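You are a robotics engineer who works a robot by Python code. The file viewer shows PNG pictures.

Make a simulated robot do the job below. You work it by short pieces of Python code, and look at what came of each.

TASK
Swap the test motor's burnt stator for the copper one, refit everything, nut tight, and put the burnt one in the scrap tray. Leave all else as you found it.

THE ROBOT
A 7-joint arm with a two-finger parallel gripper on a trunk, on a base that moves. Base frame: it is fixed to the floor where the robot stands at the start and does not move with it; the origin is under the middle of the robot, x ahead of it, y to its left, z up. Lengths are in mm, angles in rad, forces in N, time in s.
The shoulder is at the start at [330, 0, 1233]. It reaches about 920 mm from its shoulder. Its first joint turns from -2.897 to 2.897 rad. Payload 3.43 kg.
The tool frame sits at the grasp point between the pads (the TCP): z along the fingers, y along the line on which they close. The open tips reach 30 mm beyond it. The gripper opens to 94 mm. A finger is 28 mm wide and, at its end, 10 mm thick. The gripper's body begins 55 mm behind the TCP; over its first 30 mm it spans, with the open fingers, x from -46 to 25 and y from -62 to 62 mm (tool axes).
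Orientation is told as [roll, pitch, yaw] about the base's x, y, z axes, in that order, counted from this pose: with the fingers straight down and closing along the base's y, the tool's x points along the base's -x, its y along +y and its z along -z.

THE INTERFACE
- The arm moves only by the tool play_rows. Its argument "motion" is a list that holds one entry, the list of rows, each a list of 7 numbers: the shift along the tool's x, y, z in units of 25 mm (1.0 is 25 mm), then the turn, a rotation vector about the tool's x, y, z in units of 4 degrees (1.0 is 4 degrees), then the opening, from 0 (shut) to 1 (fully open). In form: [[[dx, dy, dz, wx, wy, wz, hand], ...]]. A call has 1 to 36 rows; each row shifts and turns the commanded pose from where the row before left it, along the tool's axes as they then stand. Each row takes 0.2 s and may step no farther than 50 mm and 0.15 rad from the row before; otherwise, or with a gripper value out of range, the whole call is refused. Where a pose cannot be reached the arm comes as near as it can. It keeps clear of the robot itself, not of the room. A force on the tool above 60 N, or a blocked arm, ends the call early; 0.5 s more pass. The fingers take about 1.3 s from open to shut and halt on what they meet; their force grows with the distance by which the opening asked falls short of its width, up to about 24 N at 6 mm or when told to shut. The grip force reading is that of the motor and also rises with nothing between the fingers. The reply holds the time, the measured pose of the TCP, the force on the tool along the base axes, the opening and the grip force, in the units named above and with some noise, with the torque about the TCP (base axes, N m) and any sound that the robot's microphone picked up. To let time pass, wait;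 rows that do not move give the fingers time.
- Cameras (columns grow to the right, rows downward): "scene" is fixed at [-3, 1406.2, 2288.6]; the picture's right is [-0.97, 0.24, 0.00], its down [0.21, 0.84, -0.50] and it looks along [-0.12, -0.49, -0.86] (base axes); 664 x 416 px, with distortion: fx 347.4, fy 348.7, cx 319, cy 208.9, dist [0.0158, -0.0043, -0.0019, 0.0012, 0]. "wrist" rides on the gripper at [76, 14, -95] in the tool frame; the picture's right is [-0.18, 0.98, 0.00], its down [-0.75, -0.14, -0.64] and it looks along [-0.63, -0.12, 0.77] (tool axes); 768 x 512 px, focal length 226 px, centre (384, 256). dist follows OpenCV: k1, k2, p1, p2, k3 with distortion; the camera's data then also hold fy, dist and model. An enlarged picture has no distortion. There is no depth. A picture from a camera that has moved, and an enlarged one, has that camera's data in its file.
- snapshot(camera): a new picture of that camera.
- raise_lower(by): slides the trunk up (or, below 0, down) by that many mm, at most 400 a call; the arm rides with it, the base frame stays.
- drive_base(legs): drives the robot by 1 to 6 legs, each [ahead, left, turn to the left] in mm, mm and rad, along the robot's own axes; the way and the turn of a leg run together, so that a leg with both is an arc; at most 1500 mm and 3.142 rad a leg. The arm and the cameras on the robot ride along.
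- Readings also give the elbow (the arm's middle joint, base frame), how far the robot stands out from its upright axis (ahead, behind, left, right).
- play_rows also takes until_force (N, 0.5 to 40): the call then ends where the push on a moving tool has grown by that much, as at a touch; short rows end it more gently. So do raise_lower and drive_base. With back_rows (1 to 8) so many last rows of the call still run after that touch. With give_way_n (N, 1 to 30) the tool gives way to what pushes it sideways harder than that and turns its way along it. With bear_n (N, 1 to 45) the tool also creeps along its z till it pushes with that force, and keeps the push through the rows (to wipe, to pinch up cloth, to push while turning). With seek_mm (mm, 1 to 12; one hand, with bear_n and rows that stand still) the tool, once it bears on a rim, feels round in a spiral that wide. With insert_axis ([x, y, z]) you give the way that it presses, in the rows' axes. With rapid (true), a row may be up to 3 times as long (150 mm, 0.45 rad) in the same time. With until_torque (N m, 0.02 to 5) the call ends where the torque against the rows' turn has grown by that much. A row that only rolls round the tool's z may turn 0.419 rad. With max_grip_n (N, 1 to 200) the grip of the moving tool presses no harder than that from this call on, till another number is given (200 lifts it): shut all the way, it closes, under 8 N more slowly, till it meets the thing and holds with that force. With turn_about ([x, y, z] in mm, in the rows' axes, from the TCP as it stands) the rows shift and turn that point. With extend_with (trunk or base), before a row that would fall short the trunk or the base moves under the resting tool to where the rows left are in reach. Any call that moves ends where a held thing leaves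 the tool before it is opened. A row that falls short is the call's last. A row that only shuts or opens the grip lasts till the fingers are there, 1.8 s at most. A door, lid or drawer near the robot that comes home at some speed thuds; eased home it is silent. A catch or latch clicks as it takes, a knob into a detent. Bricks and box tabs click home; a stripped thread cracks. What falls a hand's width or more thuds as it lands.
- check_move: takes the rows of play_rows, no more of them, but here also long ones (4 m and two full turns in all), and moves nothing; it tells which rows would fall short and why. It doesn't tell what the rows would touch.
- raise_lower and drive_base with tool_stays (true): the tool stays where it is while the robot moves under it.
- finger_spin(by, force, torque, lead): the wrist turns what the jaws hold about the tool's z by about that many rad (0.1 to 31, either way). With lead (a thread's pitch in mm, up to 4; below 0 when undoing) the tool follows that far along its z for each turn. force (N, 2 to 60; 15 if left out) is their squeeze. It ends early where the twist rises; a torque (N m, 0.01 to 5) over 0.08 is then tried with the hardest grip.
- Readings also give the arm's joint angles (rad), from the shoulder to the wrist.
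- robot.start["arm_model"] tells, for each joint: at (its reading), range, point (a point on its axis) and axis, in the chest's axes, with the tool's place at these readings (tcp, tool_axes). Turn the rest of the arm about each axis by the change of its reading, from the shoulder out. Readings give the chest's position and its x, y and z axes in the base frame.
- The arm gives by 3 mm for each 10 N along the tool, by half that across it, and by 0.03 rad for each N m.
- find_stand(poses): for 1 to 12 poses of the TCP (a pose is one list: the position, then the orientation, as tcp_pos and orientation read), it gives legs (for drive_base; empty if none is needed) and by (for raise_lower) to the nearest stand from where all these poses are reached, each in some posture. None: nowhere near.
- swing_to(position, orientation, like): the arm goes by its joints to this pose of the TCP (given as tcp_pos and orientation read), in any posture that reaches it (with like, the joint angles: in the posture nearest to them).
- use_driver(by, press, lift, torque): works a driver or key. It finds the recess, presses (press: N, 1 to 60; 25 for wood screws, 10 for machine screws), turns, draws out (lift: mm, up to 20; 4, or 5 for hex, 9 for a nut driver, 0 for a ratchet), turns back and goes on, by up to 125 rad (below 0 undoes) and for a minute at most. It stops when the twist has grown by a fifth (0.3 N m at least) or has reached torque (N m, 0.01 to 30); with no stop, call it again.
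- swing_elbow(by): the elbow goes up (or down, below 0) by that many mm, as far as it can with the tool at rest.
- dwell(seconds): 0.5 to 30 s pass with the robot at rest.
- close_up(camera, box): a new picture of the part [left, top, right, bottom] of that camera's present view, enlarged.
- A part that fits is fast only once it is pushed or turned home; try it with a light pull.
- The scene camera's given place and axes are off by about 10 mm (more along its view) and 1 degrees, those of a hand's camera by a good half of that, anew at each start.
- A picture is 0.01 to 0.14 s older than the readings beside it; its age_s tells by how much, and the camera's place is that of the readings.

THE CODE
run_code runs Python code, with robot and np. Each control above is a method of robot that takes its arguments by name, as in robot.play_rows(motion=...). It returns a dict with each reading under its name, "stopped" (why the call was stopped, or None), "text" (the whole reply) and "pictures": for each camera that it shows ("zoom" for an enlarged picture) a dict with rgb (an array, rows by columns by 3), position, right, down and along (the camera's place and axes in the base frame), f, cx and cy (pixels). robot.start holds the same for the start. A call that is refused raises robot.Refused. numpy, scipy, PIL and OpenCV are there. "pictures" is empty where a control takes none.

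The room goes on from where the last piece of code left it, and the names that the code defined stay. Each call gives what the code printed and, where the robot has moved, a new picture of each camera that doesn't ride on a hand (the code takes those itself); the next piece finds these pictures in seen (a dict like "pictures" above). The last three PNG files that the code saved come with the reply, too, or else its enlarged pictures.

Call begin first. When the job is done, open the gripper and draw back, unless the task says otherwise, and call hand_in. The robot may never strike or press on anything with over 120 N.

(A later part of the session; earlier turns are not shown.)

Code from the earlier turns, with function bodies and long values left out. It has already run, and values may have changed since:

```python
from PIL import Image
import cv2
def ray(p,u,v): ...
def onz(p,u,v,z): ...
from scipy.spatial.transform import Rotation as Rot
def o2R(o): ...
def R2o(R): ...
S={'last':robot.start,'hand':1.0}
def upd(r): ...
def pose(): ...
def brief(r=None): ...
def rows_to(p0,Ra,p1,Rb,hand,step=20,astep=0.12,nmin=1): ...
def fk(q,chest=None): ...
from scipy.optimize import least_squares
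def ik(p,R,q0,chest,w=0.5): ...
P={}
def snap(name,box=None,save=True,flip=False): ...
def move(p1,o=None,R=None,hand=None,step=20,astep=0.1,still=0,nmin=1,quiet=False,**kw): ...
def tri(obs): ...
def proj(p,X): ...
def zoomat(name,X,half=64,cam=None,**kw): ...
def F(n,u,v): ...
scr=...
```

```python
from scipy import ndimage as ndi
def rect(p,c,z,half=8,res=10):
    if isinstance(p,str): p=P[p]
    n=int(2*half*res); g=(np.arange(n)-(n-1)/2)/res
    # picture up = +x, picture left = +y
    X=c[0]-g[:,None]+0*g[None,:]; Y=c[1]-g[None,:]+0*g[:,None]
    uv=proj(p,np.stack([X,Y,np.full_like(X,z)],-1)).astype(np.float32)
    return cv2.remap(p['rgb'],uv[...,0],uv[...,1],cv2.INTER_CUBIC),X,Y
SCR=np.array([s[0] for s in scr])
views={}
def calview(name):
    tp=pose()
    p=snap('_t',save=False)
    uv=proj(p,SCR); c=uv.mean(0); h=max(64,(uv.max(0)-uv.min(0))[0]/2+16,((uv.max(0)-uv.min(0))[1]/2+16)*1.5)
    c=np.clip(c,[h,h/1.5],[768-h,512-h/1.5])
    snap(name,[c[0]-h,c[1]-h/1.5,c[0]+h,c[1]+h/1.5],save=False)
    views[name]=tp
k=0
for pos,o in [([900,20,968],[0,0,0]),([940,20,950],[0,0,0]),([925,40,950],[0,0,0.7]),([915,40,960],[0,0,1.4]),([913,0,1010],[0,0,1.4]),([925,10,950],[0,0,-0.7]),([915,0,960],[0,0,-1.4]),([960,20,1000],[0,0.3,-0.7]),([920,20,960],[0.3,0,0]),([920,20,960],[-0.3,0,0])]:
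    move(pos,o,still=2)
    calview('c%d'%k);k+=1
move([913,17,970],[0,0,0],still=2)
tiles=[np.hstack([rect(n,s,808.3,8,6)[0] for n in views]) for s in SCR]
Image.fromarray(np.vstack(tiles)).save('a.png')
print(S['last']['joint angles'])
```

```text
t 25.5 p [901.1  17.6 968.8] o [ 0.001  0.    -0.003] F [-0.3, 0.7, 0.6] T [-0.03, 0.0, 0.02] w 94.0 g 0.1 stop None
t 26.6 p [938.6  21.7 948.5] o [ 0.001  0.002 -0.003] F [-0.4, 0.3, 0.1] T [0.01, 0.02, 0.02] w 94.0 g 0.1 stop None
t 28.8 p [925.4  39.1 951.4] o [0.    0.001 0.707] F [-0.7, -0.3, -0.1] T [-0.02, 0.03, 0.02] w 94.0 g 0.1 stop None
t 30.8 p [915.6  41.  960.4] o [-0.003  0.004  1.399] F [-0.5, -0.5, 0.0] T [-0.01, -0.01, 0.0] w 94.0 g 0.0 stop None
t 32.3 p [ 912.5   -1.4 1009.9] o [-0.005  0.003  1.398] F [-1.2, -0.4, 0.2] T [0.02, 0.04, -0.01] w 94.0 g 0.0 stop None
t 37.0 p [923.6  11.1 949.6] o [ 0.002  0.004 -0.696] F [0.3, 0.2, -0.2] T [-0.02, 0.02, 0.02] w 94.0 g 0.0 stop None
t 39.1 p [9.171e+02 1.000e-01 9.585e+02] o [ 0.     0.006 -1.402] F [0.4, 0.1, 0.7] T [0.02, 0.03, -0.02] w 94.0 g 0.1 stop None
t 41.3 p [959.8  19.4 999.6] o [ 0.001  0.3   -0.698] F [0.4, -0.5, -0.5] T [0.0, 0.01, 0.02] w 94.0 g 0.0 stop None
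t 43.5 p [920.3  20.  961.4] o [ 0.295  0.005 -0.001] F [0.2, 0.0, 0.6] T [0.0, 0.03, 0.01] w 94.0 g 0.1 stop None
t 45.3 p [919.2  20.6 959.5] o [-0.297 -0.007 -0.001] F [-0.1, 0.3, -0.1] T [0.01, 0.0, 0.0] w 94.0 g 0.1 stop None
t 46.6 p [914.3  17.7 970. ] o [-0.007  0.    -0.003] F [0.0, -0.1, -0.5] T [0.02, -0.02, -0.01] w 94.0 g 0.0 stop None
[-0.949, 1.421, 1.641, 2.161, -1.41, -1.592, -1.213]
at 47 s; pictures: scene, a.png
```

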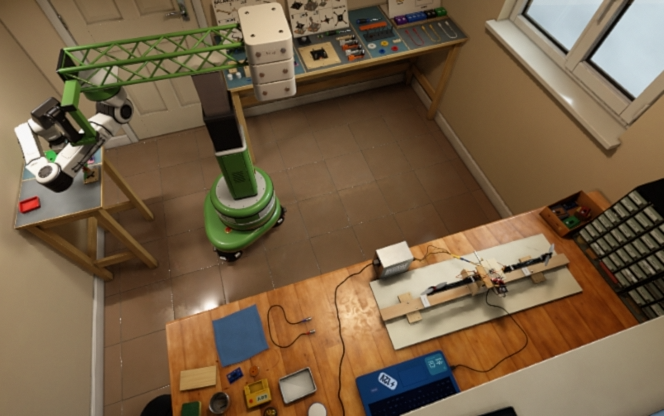

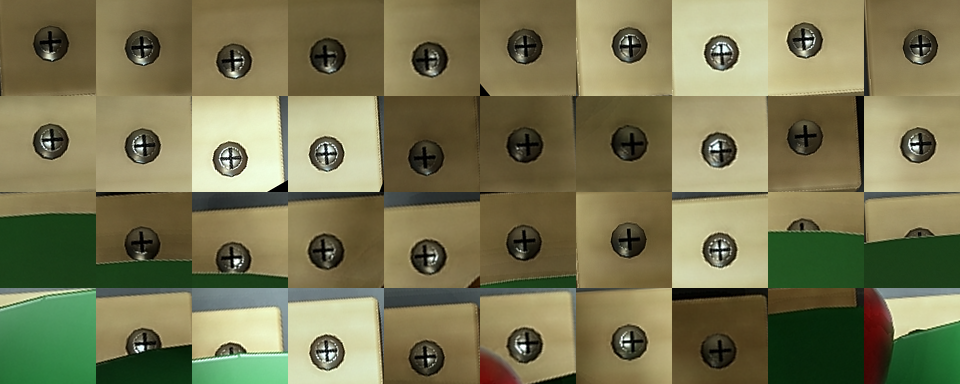

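```python
def findscrew(n,s,z=808.3):
    im,X,Y=rect(n,s,z,8,10)
    g=im.astype(np.float32).mean(2); g=np.log(g+8)
    T=np.zeros((51,51),np.float32); yy,xx=np.mgrid[-25:26,-25:26]
    T[((abs(xx)<=3)&(abs(yy)<=16))|((abs(yy)<=3)&(abs(xx)<=16))]=-1
    T=cv2.GaussianBlur(T,(0,0),1.2); T=T[6:-6,6:-6]
    m=cv2.matchTemplate(g,T,cv2.TM_CCOEFF_NORMED)
    iy,ix=np.unravel_index(m.argmax(),m.shape); sc_=m.max()
    dy=dx=0
    if 0<iy<m.shape[0]-1 and 0<ix<m.shape[1]-1:
        dy=0.5*(m[iy-1,ix]-m[iy+1,ix])/(m[iy-1,ix]-2*m[iy,ix]+m[iy+1,ix]); dx=0.5*(m[iy,ix-1]-m[iy,ix+1])/(m[iy,ix-1]-2*m[iy,ix]+m[iy,ix+1])
    r_=iy+dy+19;c_=ix+dx+19
    Xw=np.array([X[0,0]-r_/10,Y[0,0]-c_/10,z])
    return Xw,sc_
OBS=[]
for n in views:
    out=[]
    for j,s in enumerate(SCR):
        Xw,q=findscrew(n,s); out.append((np.round(Xw[:2]-s[:2],1),round(float(q),2)))
        if q>0.6: OBS.append((n,j,proj(n,Xw)))
    print(n,out)
# camera in tool frame
for n in list(views)[:4]:
    tp,tR=views[n];p=P[n]
    print(tR.T@(p['position']-tp),(tR.T@np.stack([p['right'],p['down'],p['along']],1)).round(4).tolist())
def corr(p,cal):
    # cal: shift (3, camera axes), rotvec (3, camera axes), focal scale
    C=np.stack([p['right'],p['down'],p['along']],1)
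    u,_,vt=np.linalg.svd(C);C=u@vt
    C2=C@Rot.from_rotvec(cal[3:6]).as_matrix()
    q=dict(p);q['position']=p['position']+C@cal[:3];q['right'],q['down'],q['along']=C2.T
    q['f']=p['f']*(1+cal[6]);return q
def res(x,usef=0):
    cal=x[:7].copy(); cal[6]*=usef; pts=x[7:].reshape(-1,3);r=[]
    for n,j,uv in OBS:
        p=corr(P[n],cal); d=np.linalg.norm(pts[j]-p['position'])
        r+=list((proj(p,pts[j])-uv)*d/p['f'])
    return np.r_[r,x[:3]*0.02,x[3:6]*5,x[6]*1]
for usef in (1,0):
    s=least_squares(res,np.r_[np.zeros(7),SCR.ravel()],loss='soft_l1',f_scale=0.3,args=(usef,))
    print(s.x[:7].round(4),s.x[7:].reshape(-1,3).round(2),np.sqrt(np.mean(s.fun[:-7]**2)))
rr=s.fun[:-7].reshape(-1,2)
for o,x in zip(OBS,rr): print(o[0],o[1],x.round(2))
```

```text
c0 [(array([ 1. , -0.4]), 0.73), (array([ 0.7, -0.8]), 0.64), (array([-1., -3.]), 0.3), (array([5.2, 0.8]), 0.2)]
c1 [(array([0.1, 0.3]), 0.66), (array([-0.3, -0.1]), 0.6), (array([-0.4,  0.4]), 0.72), (array([-1.2, -0.2]), 0.46)]
c2 [(array([-2.1,  1.3]), 0.65), (array([-2.5,  3.9]), 0.57), (array([-2.9,  1.4]), 0.64), (array([-1.8,  1.5]), 0.57)]
c3 [(array([-1.4,  1.8]), 0.73), (array([-1.8,  3.9]), 0.56), (array([-1.7,  2.1]), 0.65), (array([-2.6,  3.8]), 0.54)]
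c4 [(array([-2. ,  0.9]), 0.66), (array([-2.3,  1.2]), 0.8), (array([-2.6,  1.2]), 0.63), (array([-3.5,  1.1]), 0.66)]
c5 [(array([0.3, 0.4]), 0.68), (array([-0.1,  0.1]), 0.78), (array([-0.2,  0.6]), 0.74), (array([-1.2,  0. ]), 0.59)]
c6 [(array([ 0.3, -1.1]), 0.61), (array([-0. , -1.4]), 0.82), (array([ 0. , -0.9]), 0.76), (array([-0.9, -1.4]), 0.63)]
c7 [(array([-1.,  2.]), 0.59), (array([-6. , -6.1]), 0.58), (array([-1.8,  2.3]), 0.6), (array([-2.5, -0. ]), 0.79)]
c8 [(array([1.5, 2.1]), 0.64), (array([1.3, 1.7]), 0.81), (array([3. , 2.3]), 0.44), (array([ 2.4, -5.8]), 0.35)]
c9 [(array([ 0.4, -1.4]), 0.63), (array([ 0. , -1.5]), 0.63), (array([-0.1, -1.3]), 0.3), (array([ 4.6, -4.8]), 0.49)]
[ 76.74165479  13.86413044 -94.28618301] [[-0.1836, -0.7534, -0.6314], [0.9831, -0.1407, -0.118], [0.0001, -0.6422, 0.7665]]
[ 76.33230508  13.46747997 -95.83410763] [[-0.1844, -0.753, -0.6316], [0.9829, -0.1405, -0.1194], [0.0012, -0.6428, 0.766]]
[ 76.72797561  15.7547015  -93.22331865] [[-0.1844, -0.7545, -0.63], [0.9829, -0.1401, -0.1199], [0.0023, -0.6413, 0.7674]]
[ 77.15457914  14.6108924  -94.43639522] [[-0.183, -0.7525, -0.6327], [0.9832, -0.1401, -0.1178], [0.0001, -0.6436, 0.7653]]
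[-1.8542e+00  3.1496e+00 -3.4040e+00  3.4000e-03 -3.0000e-03  1.1600e-02
  1.2400e-02] [[884.24  49.81 818.74]
 [888.07 -20.16 818.61]
 [934.68  52.91 817.61]
 [938.53 -17.38 818.45]] 0.6544923090814098
[-1.7656e+00  2.1494e+00 -1.5767e+00 -1.4000e-03 -3.0000e-03  1.0600e-02
  0.0000e+00] [[884.16  49.8  818.75]
 [888.02 -20.24 818.44]
 [934.67  52.97 817.59]
 [938.6  -17.46 818.24]] 0.6552864344519632
c0 0 [ 1.37 -0.16]
c0 1 [ 1.41 -0.17]
c1 0 [ 0.12 -0.09]
c1 1 [0.13 0.08]
c1 2 [ 0.57 -0.37]
c2 0 [-1.44  1.43]
c2 2 [-1.11  1.38]
c3 0 [-0.08 -1.29]
c3 2 [-0.   -1.35]
c4 0 [-0.13  0.28]
c4 1 [-0.22  0.09]
c4 2 [0.04 0.09]
c4 3 [-0.15 -0.03]
c5 0 [-0.22  1.55]
c5 1 [-0.02  1.31]
c5 2 [-0.07  0.67]
c6 0 [0.02 0.48]
c6 1 [0.05 0.33]
c6 2 [-0.26 -0.26]
c6 3 [-0.05  0.21]
c7 3 [ 0.13 -0.49]
c8 0 [ 0.14 -0.47]
c8 1 [-0.11 -0.52]
c9 0 [ 0.35 -0.23]
c9 1 [-0.   -0.16]
at 47 s; pictures: none, as the robot has not moved
```

```python
for i in range(3):
    r=robot.snapshot(camera='wrist');p=r['pictures']['wrist'];print(p['position'],p['along'],p['right'],r.get('tcp_pos'))
r=upd(robot.dwell(seconds=0.5));brief(r)
r=robot.snapshot(camera='wrist');p=r['pictures']['wrist'];print(p['position'],p['along'],p['right'],r.get('tcp_pos'),r['text'])
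for i in range(4):
    r=upd(robot.play_rows(motion=[[[0,0,0.08*(-1)**i,0,0,0,1]]+[[0,0,0,0,0,0,1]]*2]));brief(r)
    p=robot.snapshot(camera='wrist')['pictures']['wrist'];print('   ',p['position'],p['along'],p['right'],r['joint angles'],r['chest position'],fk(r['joint angles'],np.array([581.,59.5,1232.3]))[0].round(1), r['pictures'].keys())
snap('f1',[260,160,530,340],flip=True)
```

```text
[ 837.1   32.2 1064.9] [ 0.6313 -0.1236 -0.7656] [ 0.1863  0.9825 -0.0049] None
[ 837.1   32.2 1064.9] [ 0.6313 -0.1236 -0.7656] [ 0.1863  0.9825 -0.0049] None
[ 837.1   32.2 1064.9] [ 0.6313 -0.1236 -0.7656] [ 0.1863  0.9825 -0.0049] None
t 47.1 p [914.4  17.8 970. ] o [-0.007  0.    -0.003] F [0.4, -0.3, -0.9] T [0.0, 0.04, 0.0] w 94.0 g 0.1 stop None
[ 837.3   32.3 1064.9] [ 0.6313 -0.1239 -0.7656] [ 0.1863  0.9825 -0.0052] None taken
t 47.8 p [914.1  17.1 968.5] o [-0.007  0.    -0.003] F [1.0, 0.1, -0.3] T [0.02, -0.03, -0.04] w 94.0 g 0.1 stop None
    [ 837.7   30.9 1061.9] [ 0.6298 -0.1239 -0.7668] [ 0.1858  0.9826 -0.0062] [-0.951, 1.417, 1.646, 2.157, -1.403, -1.59, -1.21] [581.5, 59.8, 1231.2] [914.3  17.4 969.1] dict_keys([])
t 48.5 p [913.3  16.6 969.7] o [-0.007  0.002 -0.003] F [0.0, -0.3, 0.5] T [0.0, 0.01, 0.03] w 94.0 g 0.1 stop None
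    [ 838.1   32.1 1064.5] [ 0.6306 -0.1247 -0.766 ] [ 0.1868  0.9824 -0.0061] [-0.949, 1.419, 1.641, 2.161, -1.408, -1.592, -1.213] [581.5, 59.8, 1231.2] [913.3  16.2 971.4] dict_keys([])
t 49.2 p [913.8  16.5 967.8] o [-0.007  0.    -0.003] F [0.3, -0.3, -0.4] T [-0.03, -0.02, -0.02] w 94.0 g 0.1 stop None
    [ 837.9   31.5 1062. ] [ 0.631  -0.1242 -0.7658] [ 0.1863  0.9825 -0.0057] [-0.951, 1.415, 1.646, 2.159, -1.403, -1.59, -1.211] [581.5, 59.8, 1231.2] [913.4  16.7 968.9] dict_keys([])
t 49.9 p [914.   16.3 969.6] o [-0.007  0.    -0.003] F [0.6, -0.2, 0.5] T [0.01, 0.0, -0.03] w 94.0 g 0.0 stop None
    [ 836.6   32.2 1065.2] [ 0.6305 -0.1228 -0.7664] [ 0.1853  0.9826 -0.005 ] [-0.951, 1.417, 1.641, 2.161, -1.407, -1.593, -1.211] [581.5, 59.8, 1231.2] [913.2  16.7 971. ] dict_keys([])
at 50 s; pictures: scene, f1.png
```

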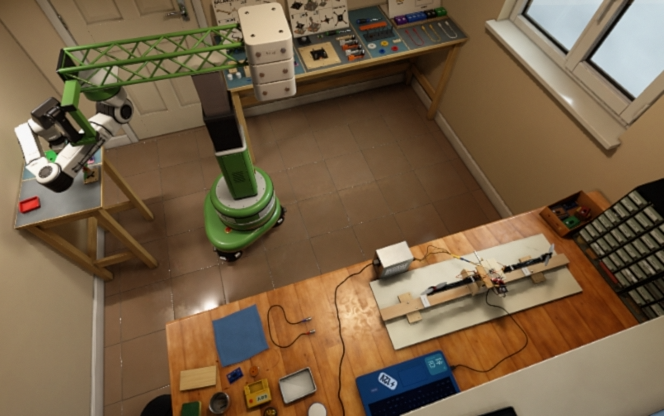

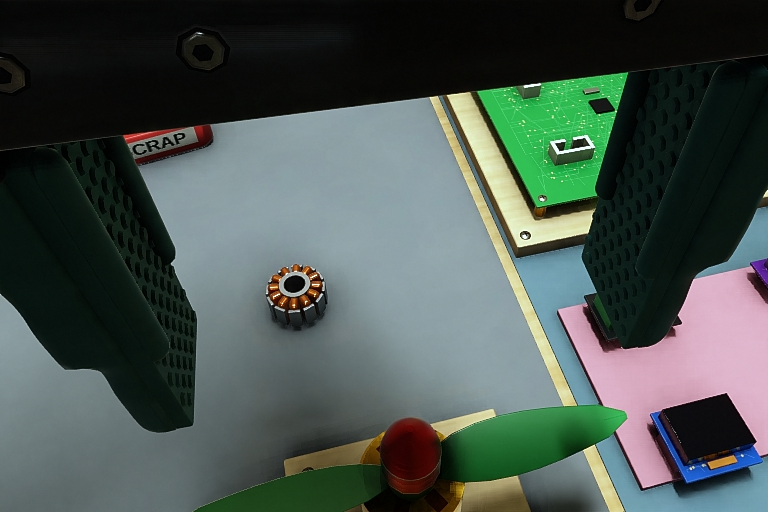

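```python
for pos,o in [([925,20,935],[0,-0.3,0]),([880,20,935],[0,-0.25,0]),([900,-10,935],[0.45,0,1.2]),([913,17,935],[0,0,1.9]),([913,40,935],[-0.45,0,-1.2]),([913,17,935],[0,0,-1.5]),([990,20,950],[0,0.2,0]),([1010,30,940],[0,0,-1.0]),([960,90,940],[0,0,1.0]),([960,-50,940],[0,0,0.2])]:
    rows=rows_to(*pose(),pos,o2R(o),1.0,40,0.14)
    c=robot.check_move(motion=[rows])['text']
    if 'every row' not in c: print('skip',pos,o,c[:100]); continue
    move(pos,o,still=2)
    calview('c%d'%k);k+=1
move([913,17,970],[0,0,0],still=2)
def findcirc(n,s,z,R=2.95):
    im,X,Y=rect(n,s,z,9,10)
    g=cv2.GaussianBlur(np.log(im[...,0].astype(np.float32)+8),(0,0),1.0)
    gy,gx=np.gradient(g); mag=np.hypot(gx,gy)+0.02; gx/=mag; gy/=mag
    yy,xx=np.mgrid[-36:37,-36:37]; rr=np.hypot(xx,yy)+1e-6; w=np.exp(-(rr-R*10-0.5)**2/(2*1.5**2)); w/=w.sum()
    m=cv2.matchTemplate(gx,(w*xx/rr).astype(np.float32),cv2.TM_CCORR)+cv2.matchTemplate(gy,(w*yy/rr).astype(np.float32),cv2.TM_CCORR)
    iy,ix=np.unravel_index(m.argmax(),m.shape); dy=dx=0
    if 0<iy<m.shape[0]-1 and 0<ix<m.shape[1]-1:
        dy=0.5*(m[iy-1,ix]-m[iy+1,ix])/(m[iy-1,ix]-2*m[iy,ix]+m[iy+1,ix]); dx=0.5*(m[iy,ix-1]-m[iy,ix+1])/(m[iy,ix-1]-2*m[iy,ix]+m[iy,ix+1])
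    return np.array([X[0,0]-(iy+dy+36)/10,Y[0,0]-(ix+dx+36)/10,z]),float(m.max())
SCR2=s.x[7:].reshape(-1,3)
tiles=[]
for j,sx in enumerate(SCR2):
    row=[]
    for n in views:
        Xw,q=findcirc(n,sx,815)
        im=rect(n,sx,815,9,4)[0].copy()
        cv2.circle(im,(int(36-(Xw[1]-sx[1])*4),int(36-(Xw[0]-sx[0])*4)),12,(255,0,0),1); cv2.putText(im,'%.2f'%q,(0,10),0,0.35,(0,255,255),1)
        row.append(im)
    tiles.append(np.hstack(row))
Image.fromarray(np.vstack(tiles)).save('a.png')
```

```text
t 51.3 p [923.5  20.7 934.9] o [ 0.002 -0.298  0.005] F [1.0, -0.1, 0.1] T [0.04, 0.0, -0.01] w 94.0 g 0.0 stop None
t 52.4 p [880.7  18.7 935. ] o [ 0.007 -0.25   0.   ] F [0.4, -0.2, -0.2] T [-0.02, -0.02, 0.02] w 94.0 g 0.0 stop None
t 55.7 p [900.7  -8.5 936. ] o [0.453 0.008 1.197] F [0.8, -0.5, 0.4] T [-0.02, 0.01, -0.03] w 94.0 g 0.1 stop None
t 58.0 p [912.3  17.6 934.7] o [0.002 0.    1.906] F [0.1, 0.9, 0.4] T [0.01, 0.03, 0.01] w 94.0 g 0.0 stop None
t 64.9 p [913.1  38.7 935.3] o [-0.444  0.005 -1.197] F [-0.4, -0.5, 0.7] T [0.03, 0.02, 0.0] w 94.0 g 0.0 stop None
t 66.6 p [913.3  17.6 935.5] o [-0.003 -0.007 -1.507] F [-0.1, -0.4, -0.4] T [-0.01, 0.02, -0.03] w 94.0 g 0.0 stop None
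t 70.6 p [989.   21.9 949.9] o [0.005 0.199 0.001] F [0.0, 0.2, 0.2] T [-0.01, 0.02, 0.05] w 94.0 g 0.2 stop None
t 73.3 p [1010.8   26.4  939.3] o [ 0.     0.002 -0.997] F [0.6, 0.3, 0.2] T [0.0, 0.05, -0.04] w 94.0 g 0.0 stop None
t 77.8 p [960.   90.7 941.8] o [-0.004  0.     1.   ] F [-0.4, -0.7, -0.3] T [0.01, -0.02, 0.02] w 94.0 g 0.0 stop None
t 80.1 p [958.8 -49.6 938.9] o [0.003 0.007 0.2  ] F [0.7, 0.5, 0.2] T [0.01, -0.02, -0.04] w 94.0 g 0.0 stop None
t 81.6 p [913.2  17.6 969.3] o [-0.004 -0.006 -0.002] F [0.2, 0.4, -0.7] T [-0.03, -0.01, 0.01] w 94.0 g 0.0 stop None
at 82 s; pictures: scene, a.png
```

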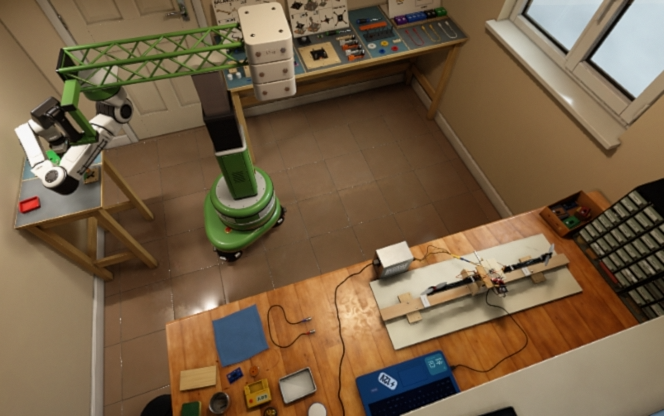

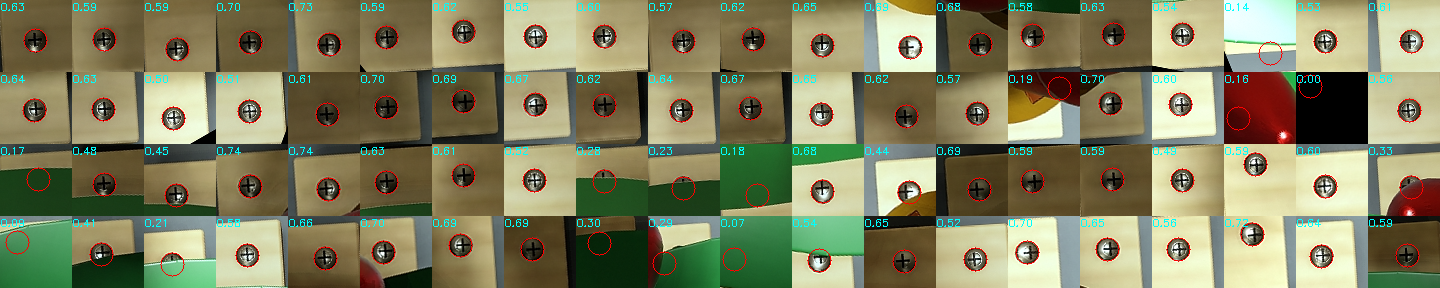

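```python
OBS=[]
for n in views:
    for j,sx in enumerate(SCR2):
        Xw,q=findcirc(n,sx,815)
        if q>0.51 and not (n=='c11' and j==3): OBS.append((n,j,proj(n,Xw)))
def camC(p):
    C=np.stack([p['right'],p['down'],p['along']],1);u,_,vt=np.linalg.svd(C);return u@vt
offs=np.array([views[n][1].T@(P[n]['position']-views[n][0]) for n in views]);print(offs.mean(0),offs.std(0))
rots=Rot.from_matrix([views[n][1].T@camC(P[n]) for n in views]);RTC=rots.mean().as_matrix();print((Rot.from_matrix(RTC.T)*rots).as_rotvec().std(0))
TTC=offs.mean(0)
names=list(views)
def basepose(n,mode):
    p=P[n];tp,tR=views[n]
    pa,Ca=p['position'],camC(p); pb,Cb=tp+tR@TTC,tR@RTC
    w={'cam':0,'tcp':1,'avg':0.5}[mode]
    return pa*(1-w)+pb*w, Ca@Rot.from_rotvec(w*Rot.from_matrix(Ca.T@Cb).as_rotvec()).as_matrix()
def fit(mode,usef=0):
    B={n:basepose(n,mode) for n in names}
    def res(x):
        cal=x[:7];pts=np.c_[x[7:15].reshape(4,2),np.full(4,x[15])];e=x[16:].reshape(-1,6);r=[]
        Rc=Rot.from_rotvec(cal[3:6]).as_matrix();Re=Rot.from_rotvec(e[:,3:]*1e-3).as_matrix()
        for n,j,uv in OBS:
            i=names.index(n);pos,C=B[n];p=P[n]
            pos=pos+C@cal[:3]+e[i,:3];C2=C@Rc@Re[i]
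            d=C2.T@(pts[j]-pos); f=p['f']*(1+cal[6]*usef)
            r+=list((np.array([p['cx'],p['cy']])+f*d[:2]/d[2]-uv)*d[2]/p['f']/0.1)
        return np.r_[r,(e/np.array([.6,.6,.6,1.5,1.5,1.5])).ravel(),cal[:3]/4,cal[3:6]/0.01,cal[6]/0.01]
    x0=np.r_[np.zeros(7),SCR2[:,:2].ravel(),815,np.zeros(6*len(names))]
    s=least_squares(res,x0,loss='soft_l1',f_scale=2,x_scale='jac')
    cov=np.linalg.inv(s.jac.T@s.jac);sd=np.sqrt(np.diag(cov))
    print(mode,usef,'cost',round(s.cost,1),'cal',s.x[:7].round(4),'sd',sd[:7].round(4));print('  pts',s.x[7:15].round(2),s.x[15].round(2),sd[15].round(2),'ctr',s.x[7:15].reshape(4,2).mean(0).round(2),'e rms',s.x[16:].reshape(-1,6).std(0).round(2),'img rms',np.sqrt(np.mean(s.fun[:2*len(OBS)]**2)).round(2))
    return s
np.set_printoptions(suppress=True,linewidth=160)
ss={m:fit(m) for m in ('cam','tcp','avg')}
fit('avg',1)
```

```text
[ 76.41289932  14.03263146 -94.11253404] [0.70801557 1.00307455 0.80781381]
[0.00135112 0.00127499 0.001187  ]
cam 0 cost 23.2 cal [-2.6633  0.6582 -3.975  -0.0045  0.003   0.0074  0.    ] sd [0.5365 0.6799 0.8409 0.0016 0.0025 0.0029 0.01  ]
  pts [882.83  50.56 887.19 -21.17 934.66  53.72 939.   -18.  ] 811.85 0.92 ctr [910.92  16.28] e rms [0.44 0.43 0.42 0.57 0.56 0.56] img rms 0.25
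tcp 0 cost 23.7 cal [-2.2726  0.8348 -3.9567 -0.0053  0.0017  0.0097 -0.    ] sd [0.5301 0.6773 0.8127 0.0017 0.0025 0.0028 0.01  ]
  pts [883.34  51.06 887.5  -20.5  935.07  54.1  939.23 -17.48] 812.45 0.9 ctr [911.29  16.8 ] e rms [0.29 0.53 0.48 0.53 0.52 0.61] img rms 0.24
avg 0 cost 14.0 cal [-2.4802  0.734  -3.9674 -0.005   0.0025  0.0085  0.    ] sd [0.5266 0.6673 0.8101 0.0016 0.0025 0.0028 0.01  ]
  pts [883.08  50.81 887.35 -20.84 934.87  53.92 939.12 -17.74] 812.13 0.89 ctr [911.1   16.54] e rms [0.3  0.33 0.32 0.46 0.42 0.45] img rms 0.2
avg 1 cost 14.0 cal [-2.4685  0.7237 -3.8976 -0.0051  0.0024  0.0084 -0.0006] sd [0.5285 0.6683 0.8589 0.0017 0.0025 0.0028 0.0026]
  pts [883.07  50.82 887.35 -20.85 934.87  53.93 939.13 -17.74] 812.13 0.89 ctr [911.1   16.54] e rms [0.3  0.33 0.32 0.46 0.42 0.46] img rms 0.2
at 82 s; pictures: none, as the robot has not moved
```

```python
CAL=ss['avg'].x[:7].copy(); MK=np.c_[ss['avg'].x[7:15].reshape(4,2),np.full(4,ss['avg'].x[15])]
def fixcam(p,tp,tR):
    pa,Ca=np.array(p['position']),camC(p); pb,Cb=tp+tR@TTC,tR@RTC
    pos=(pa+pb)/2; C=Ca@Rot.from_rotvec(0.5*Rot.from_matrix(Ca.T@Cb).as_rotvec()).as_matrix()
    q=dict(p); q['tcp']=pos-C@RTC.T@TTC; q['tR']=C@RTC.T
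    q['position']=pos+C@CAL[:3]; C2=C@Rot.from_rotvec(CAL[3:6]).as_matrix(); q['right'],q['down'],q['along']=C2.T
    return q
def snap(name,box=None,save=True,flip=False):
    if box is None: p=robot.snapshot(camera='wrist')['pictures']['wrist']
    else: p=robot.close_up(camera='wrist',box=[int(b) for b in box])['pictures']['zoom']
    p=fixcam(p,*pose()); P[name]=p
    if save: Image.fromarray(p['rgb'][::-1,::-1] if flip else p['rgb']).save(name+'.png')
    return p
for n in views: P[n+'f']=fixcam(P[n],*views[n])
AX=np.array([911.1,16.5])
def side(n,c,z0,z1,hw=40,res=8,grid=True):
    p=P[n] if isinstance(n,str) else n
    d=np.array(c[:2])-p['position'][:2]; d/=np.linalg.norm(d); rt=np.array([d[1],-d[0]])
    us=np.arange(-hw*res,hw*res+1)/res; zs=z1-np.arange(0,(z1-z0)*res+1)/res
    U,Z=np.meshgrid(us,zs)
    uv=proj(p,np.stack([c[0]+U*rt[0],c[1]+U*rt[1],Z],-1)).astype(np.float32)
    im=cv2.remap(p['rgb'],uv[...,0],uv[...,1],cv2.INTER_CUBIC)
    if grid:
        for z in range(int(np.ceil(z0/5)*5),int(z1)+1,5):
            y=int((z1-z)*res); cv2.line(im,(0,y),(12,y),(255,255,0),1); cv2.putText(im,str(z),(14,y+4),0,0.4,(255,255,0),1)
            for u in range(-int(hw/5)*5,int(hw)+1,5): cv2.circle(im,(int((u+hw)*res),y),1,(0,255,255) if u else (255,0,255),-1)
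    return im
def ring(im,n,c,r,z,col=(0,255,255),k=60):
    a=np.linspace(0,2*np.pi,k,endpoint=False)
    uv=proj(n,np.c_[c[0]+r*np.cos(a),c[1]+r*np.sin(a),np.full(k,z)])
    for u,v in uv: cv2.circle(im,(int(u*16),int(v*16)),10,col,-1,cv2.LINE_AA,4)
def save(im,name='a',flip=False): Image.fromarray(np.ascontiguousarray(im[::-1,::-1]) if flip else im).save(name+'.png')
# side view from the left (free side of the table)
for pos,o in [([913,85,905],[0,-0.75,-1.5])]:
    rows=rows_to(*pose(),pos,o2R(o),1.0,40,0.14); print(robot.check_move(motion=[rows])['text'])
for pos,o in [([850,17,905],[0,-0.7,0]),([870,70,905],[0,-0.7,-0.9])]:
    rows=rows_to(*pose(),pos,o2R(o),1.0,40,0.14); print(robot.check_move(motion=[rows])['text'])
save(np.hstack([side('c10f',AX,800,900,30,7),side('c11f',AX,800,900,30,7)]))
```

```text
every row is in reach
would fall short: row 4, 5 (row 4: the arm would meet the robot's body; short by 11.0 mm and 0.087 rad; the last pose is in reach with the trunk moved by 50.0 mm; with extend_with the robot looks for a place from which the rows are in reach)
every row is in reach
at 82 s; pictures: scene, a.png
```

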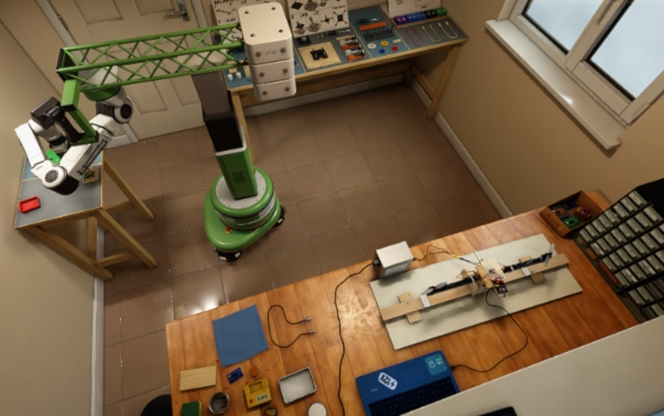

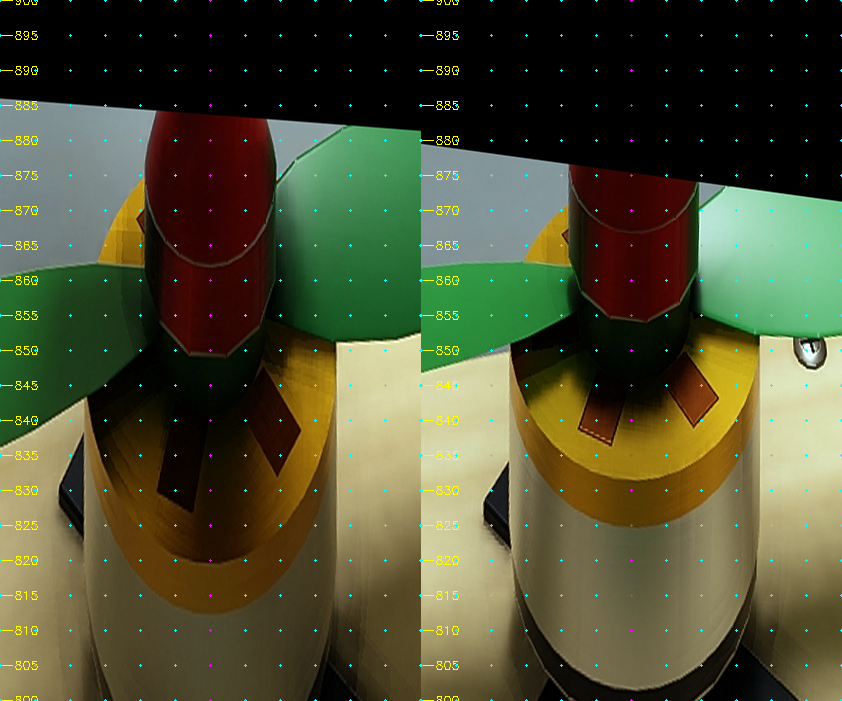

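```python
move([825,115,960],[0,-0.75,-0.9],step=30)
move([825,115,870],[0,-0.75,-0.9],still=2)
zoomat('s1',[911,16.5,848],half=72,flip=True)
save(side('s1',AX,800,900,45,9))
```

```text
t 84.4 p [826.2 114.3 958.8] o [-0.003 -0.746 -0.899] F [-0.2, 0.0, -0.3] T [0.01, -0.02, -0.03] w 94.0 g 0.1 stop None
t 85.9 p [824.3 116.5 871.3] o [ 0.002 -0.755 -0.904] F [0.5, 0.0, 0.7] T [0.0, -0.01, 0.01] w 94.0 g 0.0 stop None
at 86 s; pictures: scene, s1.png, a.png
```

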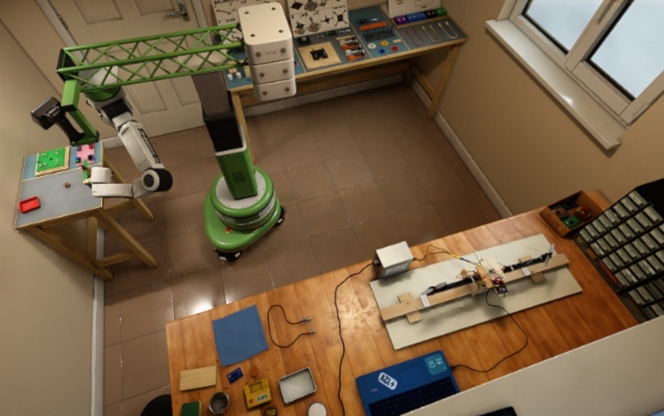

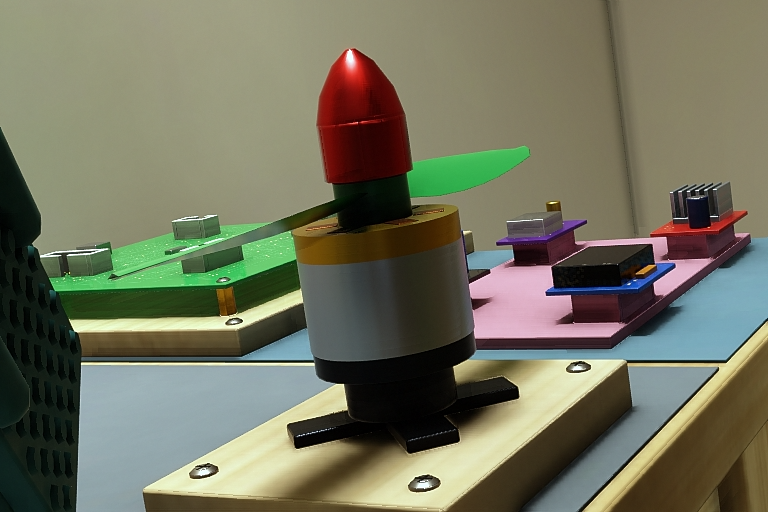

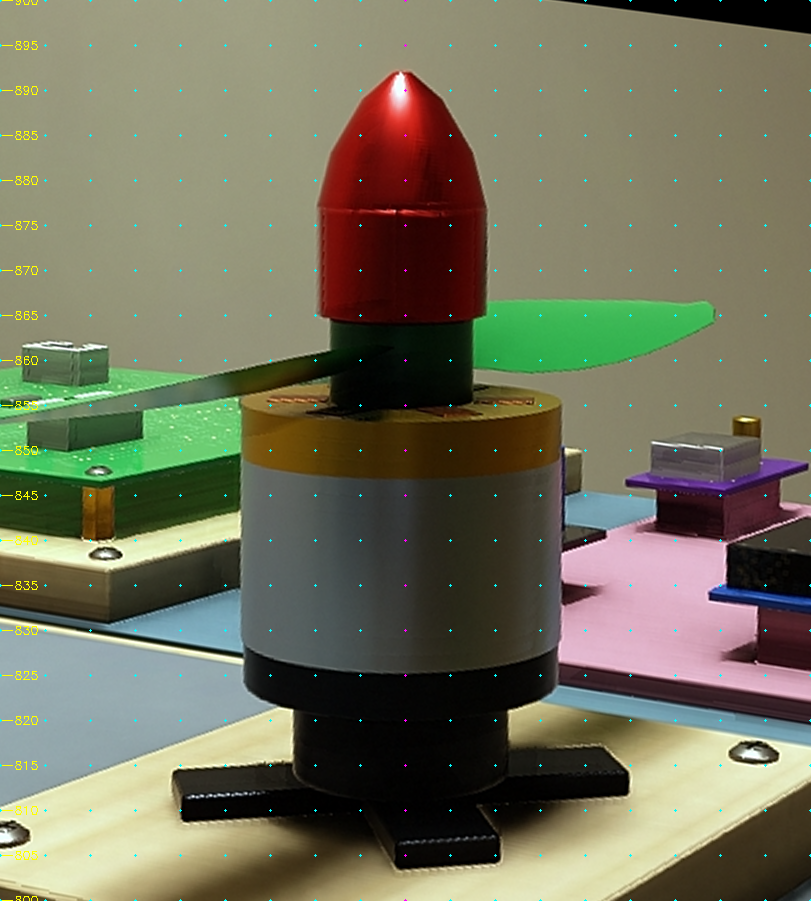

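```python
move([825,115,950],[0,-0.75,-0.9])
move([950,170,930],[0,0,0],step=30)
def grip(w=None,h=None,still=1,**kw):
    if w is not None: h=w/94
    S['hand']=float(h)
    r=upd(robot.play_rows(motion=[[[0,0,0,0,0,0,S['hand']]]*(1+still)],**kw)); brief(r); return r
grip(h=0,max_grip_n=10)
move([950,170,850],[0,0,0],still=2)
snap('f2',[324,190,444,270],flip=True)
r=move([950,170,820],[0,0,0],step=1.5,until_force=3)
print(r['text'])
r=upd(robot.dwell(seconds=0.6));brief(r)
snap('f3',[324,190,444,270],flip=True);print(P['f3']['tcp'])
```

```text
t 87.2 p [825.  113.4 949.6] o [-0.004 -0.745 -0.893] F [-0.3, -0.2, -1.0] T [-0.02, 0.0, 0.02] w 94.0 g 0.0 stop None
t 89.9 p [949.8 169.4 930.9] o [-0.003  0.     0.002] F [1.1, -0.7, -0.3] T [0.01, 0.02, 0.01] w 94.0 g 0.1 stop None
t 95.1 p [949.9 169.8 930.9] o [-0.003  0.001  0.002] F [-0.3, 1.0, 0.2] T [0.0, 0.0, 0.0] w 0.0 g 15.4 stop None
t 96.8 p [949.6 171.  848.9] o [ 0.002 -0.005  0.001] F [-0.5, 0.2, -0.7] T [-0.01, -0.03, 0.0] w 0.0 g 14.5 stop None
t 100.5 p [950.8 170.  830.4] o [ 0.002 -0.005  0.001] F [0.1, -0.4, 1.5] T [0.0, 0.06, 0.03] w 0.0 g 14.7 stop stopped in row 16: the force on the tool changed by as much as was asked; the commanded pose now lies on the row's line, as far along as the tool got
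clock: 100.5
tcp_pos: [950.8, 170.0, 830.4]
orientation: [0.002, -0.005, 0.001]
contact_force: [0.1, -0.4, 1.5]
torque: [0.0, 0.06, 0.03]
grip_width: 0.0
grip_force: 14.7
joint angles: [-1.288, 1.271, 1.874, 1.857, -1.185, -1.375, -0.654]
elbow: [711.9, 387.0, 1112.6]
joints allow a turn about the tool's z of: [1.92, -2.793]
trunk travel left (down, up): [-428.0, 182.0]
robot x, y, heading: [254.4, 58.7, 0.002]
stands out: [788.0, 450.0, 405.0, 317.0]
chest position: [581.3, 59.5, 1231.5]
chest axes: [[1.0, -0.0005, -0.0001], [0.0005, 1.0, -0.0001], [0.0001, 0.0001, 1.0]]
stopped in row 16: the force on the tool changed by as much as was asked; the commanded pose now lies on the row's line, as far along as the tool got
t 101.1 p [950.8 170.  830.4] o [ 0.002 -0.005  0.001] F [-0.1, -0.2, 2.1] T [-0.02, 0.04, -0.02] w 0.0 g 14.9 stop None
[951.19840032 169.27610765 830.06114198]
at 101 s; pictures: scene, f2.png, f3.png
```

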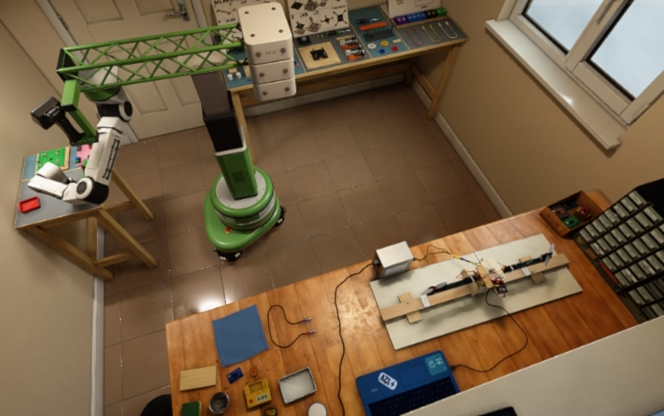

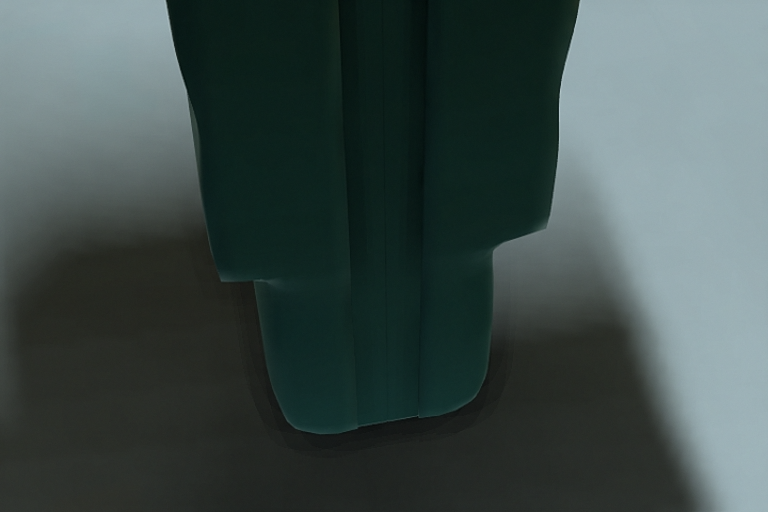

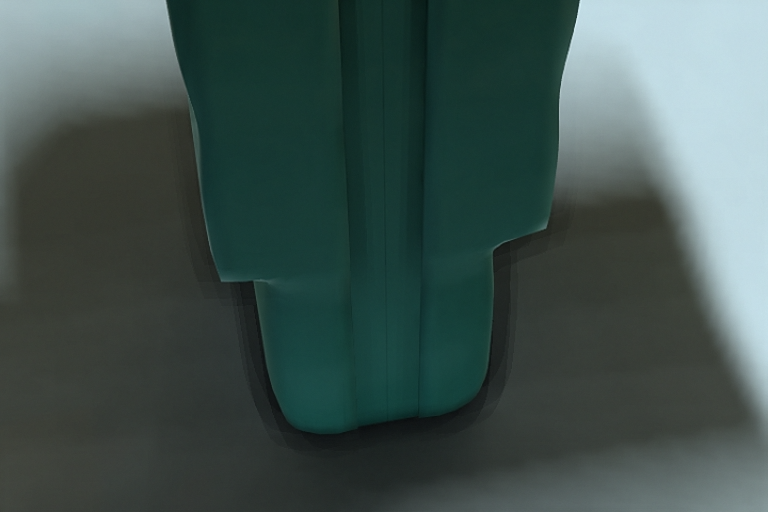

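```python
def intool(n,u,v,axis,val):
    p=P[n];o,d=ray(p,u,v);o=p['tR'].T@(o-p['tcp']);d=p['tR'].T@d
    return o+d*(val-o[axis])/d[axis]
for uv in [(384,100),(386,270),(388,423),(358,428),(418,417),(290,428),(475,398),(220,281),(547,228)]:
    print(uv,intool(*F('f3',*uv),0,14).round(1),intool(*F('f3',*uv),2,30).round(1))
move([950,170,940],[0,0,0])
grip(w=40,max_grip_n=200)
move([911,16.5,940],[0,0,0],still=2)
print(S['last']['text'])
snap('f4',[284,170,484,304],flip=True)
```

```text
(384, 100) [ 14.    0.  -18.5] [-25.7  -7.3  30. ]
(386, 270) [14.  -0.   3.5] [-3.  -3.2 30. ]
(388, 423) [14.  -0.1 30.5] [14.2 -0.  30. ]
(358, 428) [14.   2.9 30.4] [14.2  2.9 30. ]
(418, 417) [14.  -3.  30.3] [14.2 -3.  30. ]
(290, 428) [14.   9.4 27.9] [12.9  9.3 30. ]
(475, 398) [14.  -8.6 28.5] [13.2 -8.9 30. ]
(220, 281) [14.  13.5  1.1] [-5. 14. 30.]
(547, 228) [ 14.  -13.6   1.2] [ -4.9 -21.   30. ]
t 102.6 p [950.8 169.6 941.1] o [-0.005  0.005 -0.007] F [-0.1, -0.1, 0.1] T [0.0, 0.0, 0.04] w 0.0 g 14.9 stop None
t 104.2 p [951.  169.7 940.6] o [-0.005  0.005 -0.007] F [-1.4, -0.3, 0.0] T [0.02, 0.03, 0.04] w 40.0 g 0.0 stop None
t 106.3 p [910.4  17.  938.5] o [0.005 0.002 0.001] F [-0.8, 0.5, 0.8] T [0.01, 0.0, 0.0] w 40.0 g 0.0 stop None
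clock: 106.3
tcp_pos: [910.4, 17.0, 938.5]
orientation: [0.005, 0.002, 0.001]
contact_force: [-0.8, 0.5, 0.8]
mean force: [0.09, -0.65, 0.05]
torque: [0.01, 0.0, 0.0]
grip_width: 40.0
grip_force: 0.0
joint angles: [-0.953, 1.353, 1.688, 2.152, -1.323, -1.6, -1.211]
elbow: [819.6, 331.2, 1145.6]
joints allow a turn about the tool's z of: [1.396, -1.92]
trunk travel left (down, up): [-428.0, 182.0]
robot x, y, heading: [254.4, 58.7, 0.002]
stands out: [765.0, 450.0, 344.0, 317.0]
chest position: [579.9, 59.8, 1230.1]
chest axes: [[1.0, -0.0004, -0.0002], [0.0004, 1.0, -0.0001], [0.0002, 0.0001, 1.0]]
at 106 s; pictures: scene, f4.png
```

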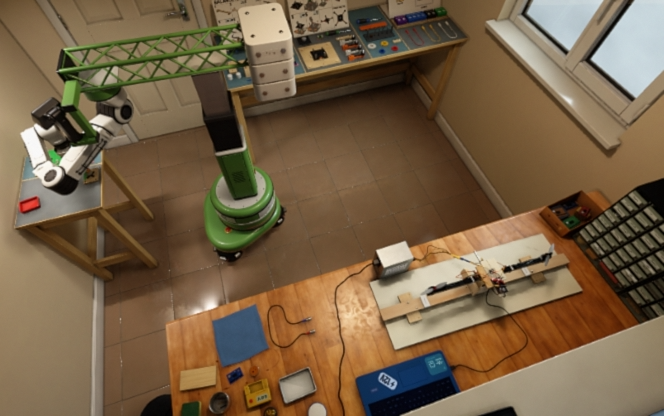

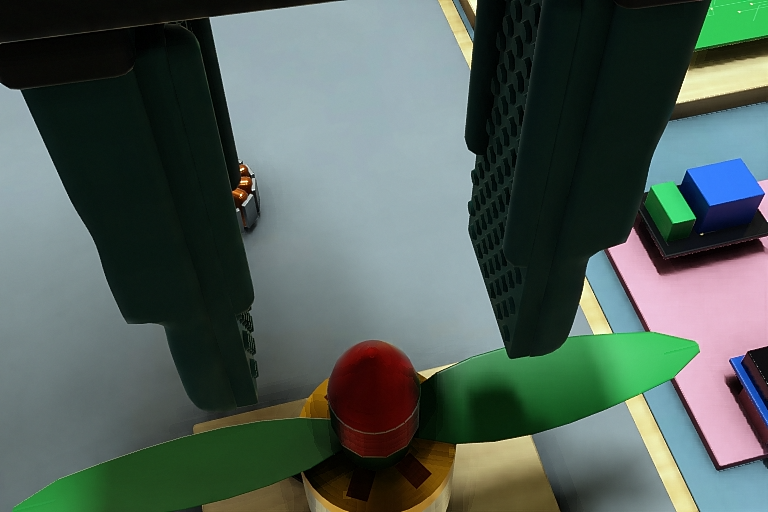

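```python
for n in ['c1f','c4f']: pass
print('tip R',onz(P['f4'],767-698,511-345,861).round(1))
def best():
    p=snap('_b',save=False); return p['tcp'],p['tR']
def step(dp=(0,0,0),rv=(0,0,0),still=2,n=1,**kw):
    # small move given in base axes
    _,R=pose()
    row=list(R.T@np.array(dp,float)/25/n)+list(R.T@np.array(rv,float)/np.radians(4)/n)+[S['hand']]
    rows=[[float(x) for x in row]]*n+[[0,0,0,0,0,0,S['hand']]]*still
    return upd(robot.play_rows(motion=[rows],**kw))
def servo(p1,o=(0,0,0),tol=0.5,atol=0.005,it=5,gain=0.8,off=25,verbose=True,R1=None,zw=1):
    R1=o2R(o) if R1 is None else R1; p1=np.array(p1,float)
    for i in range(it+1):
        p,R=best()
        e=(p1+off*R1[:,2])-(p+off*R[:,2]); rv=Rot.from_matrix(R1@R.T).as_rotvec()
        if verbose: print('  servo',i,e.round(2),rv.round(4))
        if (np.linalg.norm(e*[1,1,zw])<tol and np.linalg.norm(rv)<atol) or i==it: break
        step((p1-p)*gain,rv*gain)
    return e
move([911.1,16.5,915],[0,0,0],step=10,still=1)
move([911.1,16.5,897.5],[0,0,0],step=5,still=1,until_force=4)
servo([911.1,16.5,897.5])
brief()
p=snap('f5',[304,190,464,296],flip=True)
im=p['rgb'].copy()
for r_,z_ in [(9.2,877.5),(9.2,865),(17.7,855.3)]: ring(im,'f5',AX,r_,z_)
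save(im,'a',True)
```

```text
tip R [915.1 -58.8 861. ]
t 107.3 p [911.2  15.5 915.7] o [-0.005 -0.004  0.004] F [0.3, -1.0, -0.6] T [0.01, 0.0, -0.01] w 40.0 g 0.1 stop None
t 108.8 p [911.   15.1 898. ] o [0.005 0.003 0.003] F [0.9, 0.3, -0.4] T [0.02, 0.02, 0.02] w 40.0 g 0.0 stop None
  servo 0 [0.26 0.77 0.08] [-0.0045 -0.0028 -0.0034]
  servo 1 [-1.49 -0.44 -1.01] [ 0.0031 -0.0047  0.0053]
  servo 2 [-0.23 -0.22  0.48] [-0.0024  0.005  -0.0016]
  servo 3 [-0.32 -0.16  0.49] [-0.0013  0.005  -0.0029]
  servo 4 [ 0.85 -0.09 -0.01] [ 0.0035 -0.0051  0.0052]
  servo 5 [ 0.2  -0.81  0.33] [-0.0008 -0.0009 -0.0003]
t 112.7 p [910.9  17.1 897. ] o [0.001 0.    0.   ] F [0.1, -0.6, 0.1] T [0.02, 0.01, 0.03] w 40.0 g 0.1 stop None
at 113 s; pictures: scene, f5.png, a.png
```

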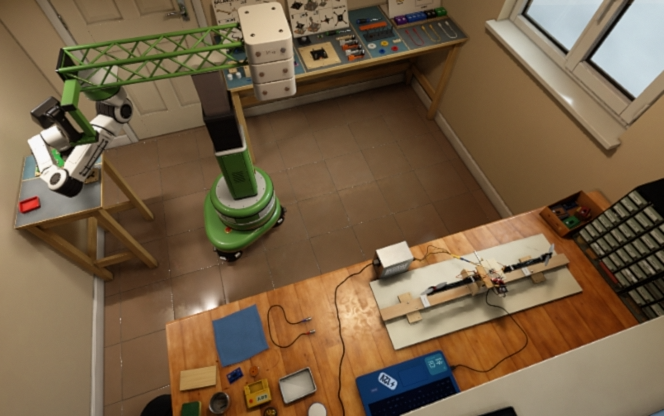

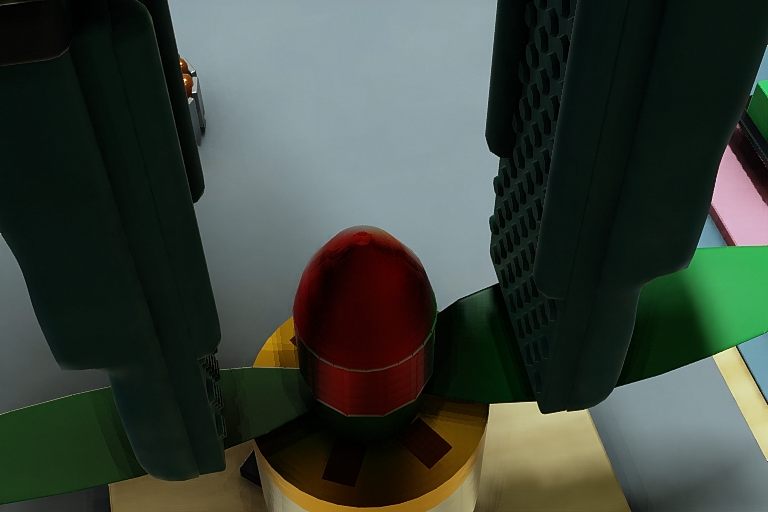

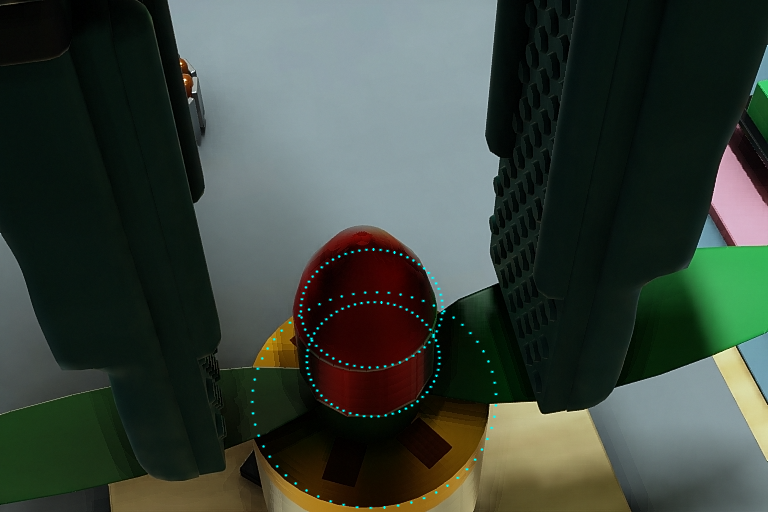

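```python
grip(w=24)
grip(h=0,still=2)
print(best()[0])
r=upd(robot.play_rows(motion=[[[0,0,0,0,0,-0.5,0]]*6+[[0,0,0,0,0,0,0]]*2],until_torque=0.4));brief(r)
snap('f6',[284,170,484,304],flip=True)
r=upd(robot.play_rows(motion=[[[0,0,0,0,0,-0.7,0]]*8+[[0,0,0,0,0,0,0]]*2],until_torque=0.4));brief(r)
print(r['text'])
snap('f7',[284,170,484,304],flip=True)
save(np.hstack([rect(n,AX,861,80,3)[0] for n in ('f5','f6','f7')]))
```

```text
t 114.1 p [911.1  16.1 898.1] o [0.001 0.    0.   ] F [0.2, 0.0, -0.4] T [0.03, 0.01, 0.01] w 23.9 g 0.2 stop None
t 115.5 p [911.2  16.1 897.8] o [0.001 0.    0.   ] F [0.5, 0.1, -0.5] T [0.02, 0.0, 0.02] w 18.0 g 24.0 stop None
[911.25640729  16.82973592 897.75576203]
t 117.2 p [911.3  16.  897.8] o [0.002 0.    0.206] F [0.7, 0.2, 2.3] T [0.0, 0.02, -0.02] w 18.0 g 23.9 stop None
t 119.3 p [911.6  16.  897.7] o [0.004 0.    0.594] F [0.0, 2.7, 2.1] T [0.03, 0.01, -0.08] w 17.5 g 23.8 stop None
clock: 119.3
tcp_pos: [911.6, 16.0, 897.7]
orientation: [0.004, 0.0, 0.594]
contact_force: [0.0, 2.7, 2.1]
mean force: [0.02, 2.51, 1.68]
torque: [0.03, 0.01, -0.08]
grip_width: 17.5
grip_force: 23.8
joint angles: [-0.988, 1.204, 1.721, 2.112, -1.182, -1.642, -1.733]
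elbow: [801.7, 324.2, 1094.8]
joints allow a turn about the tool's z of: [2.269, -1.396]
trunk travel left (down, up): [-428.0, 182.0]
robot x, y, heading: [254.5, 58.7, 0.002]
stands out: [767.0, 450.0, 342.0, 317.0]
chest position: [581.4, 59.0, 1232.5]
chest axes: [[1.0, -0.0004, -0.0002], [0.0004, 1.0, -0.0001], [0.0002, 0.0001, 1.0]]
at 119 s; pictures: scene, f6.png, f7.png, a.png
```

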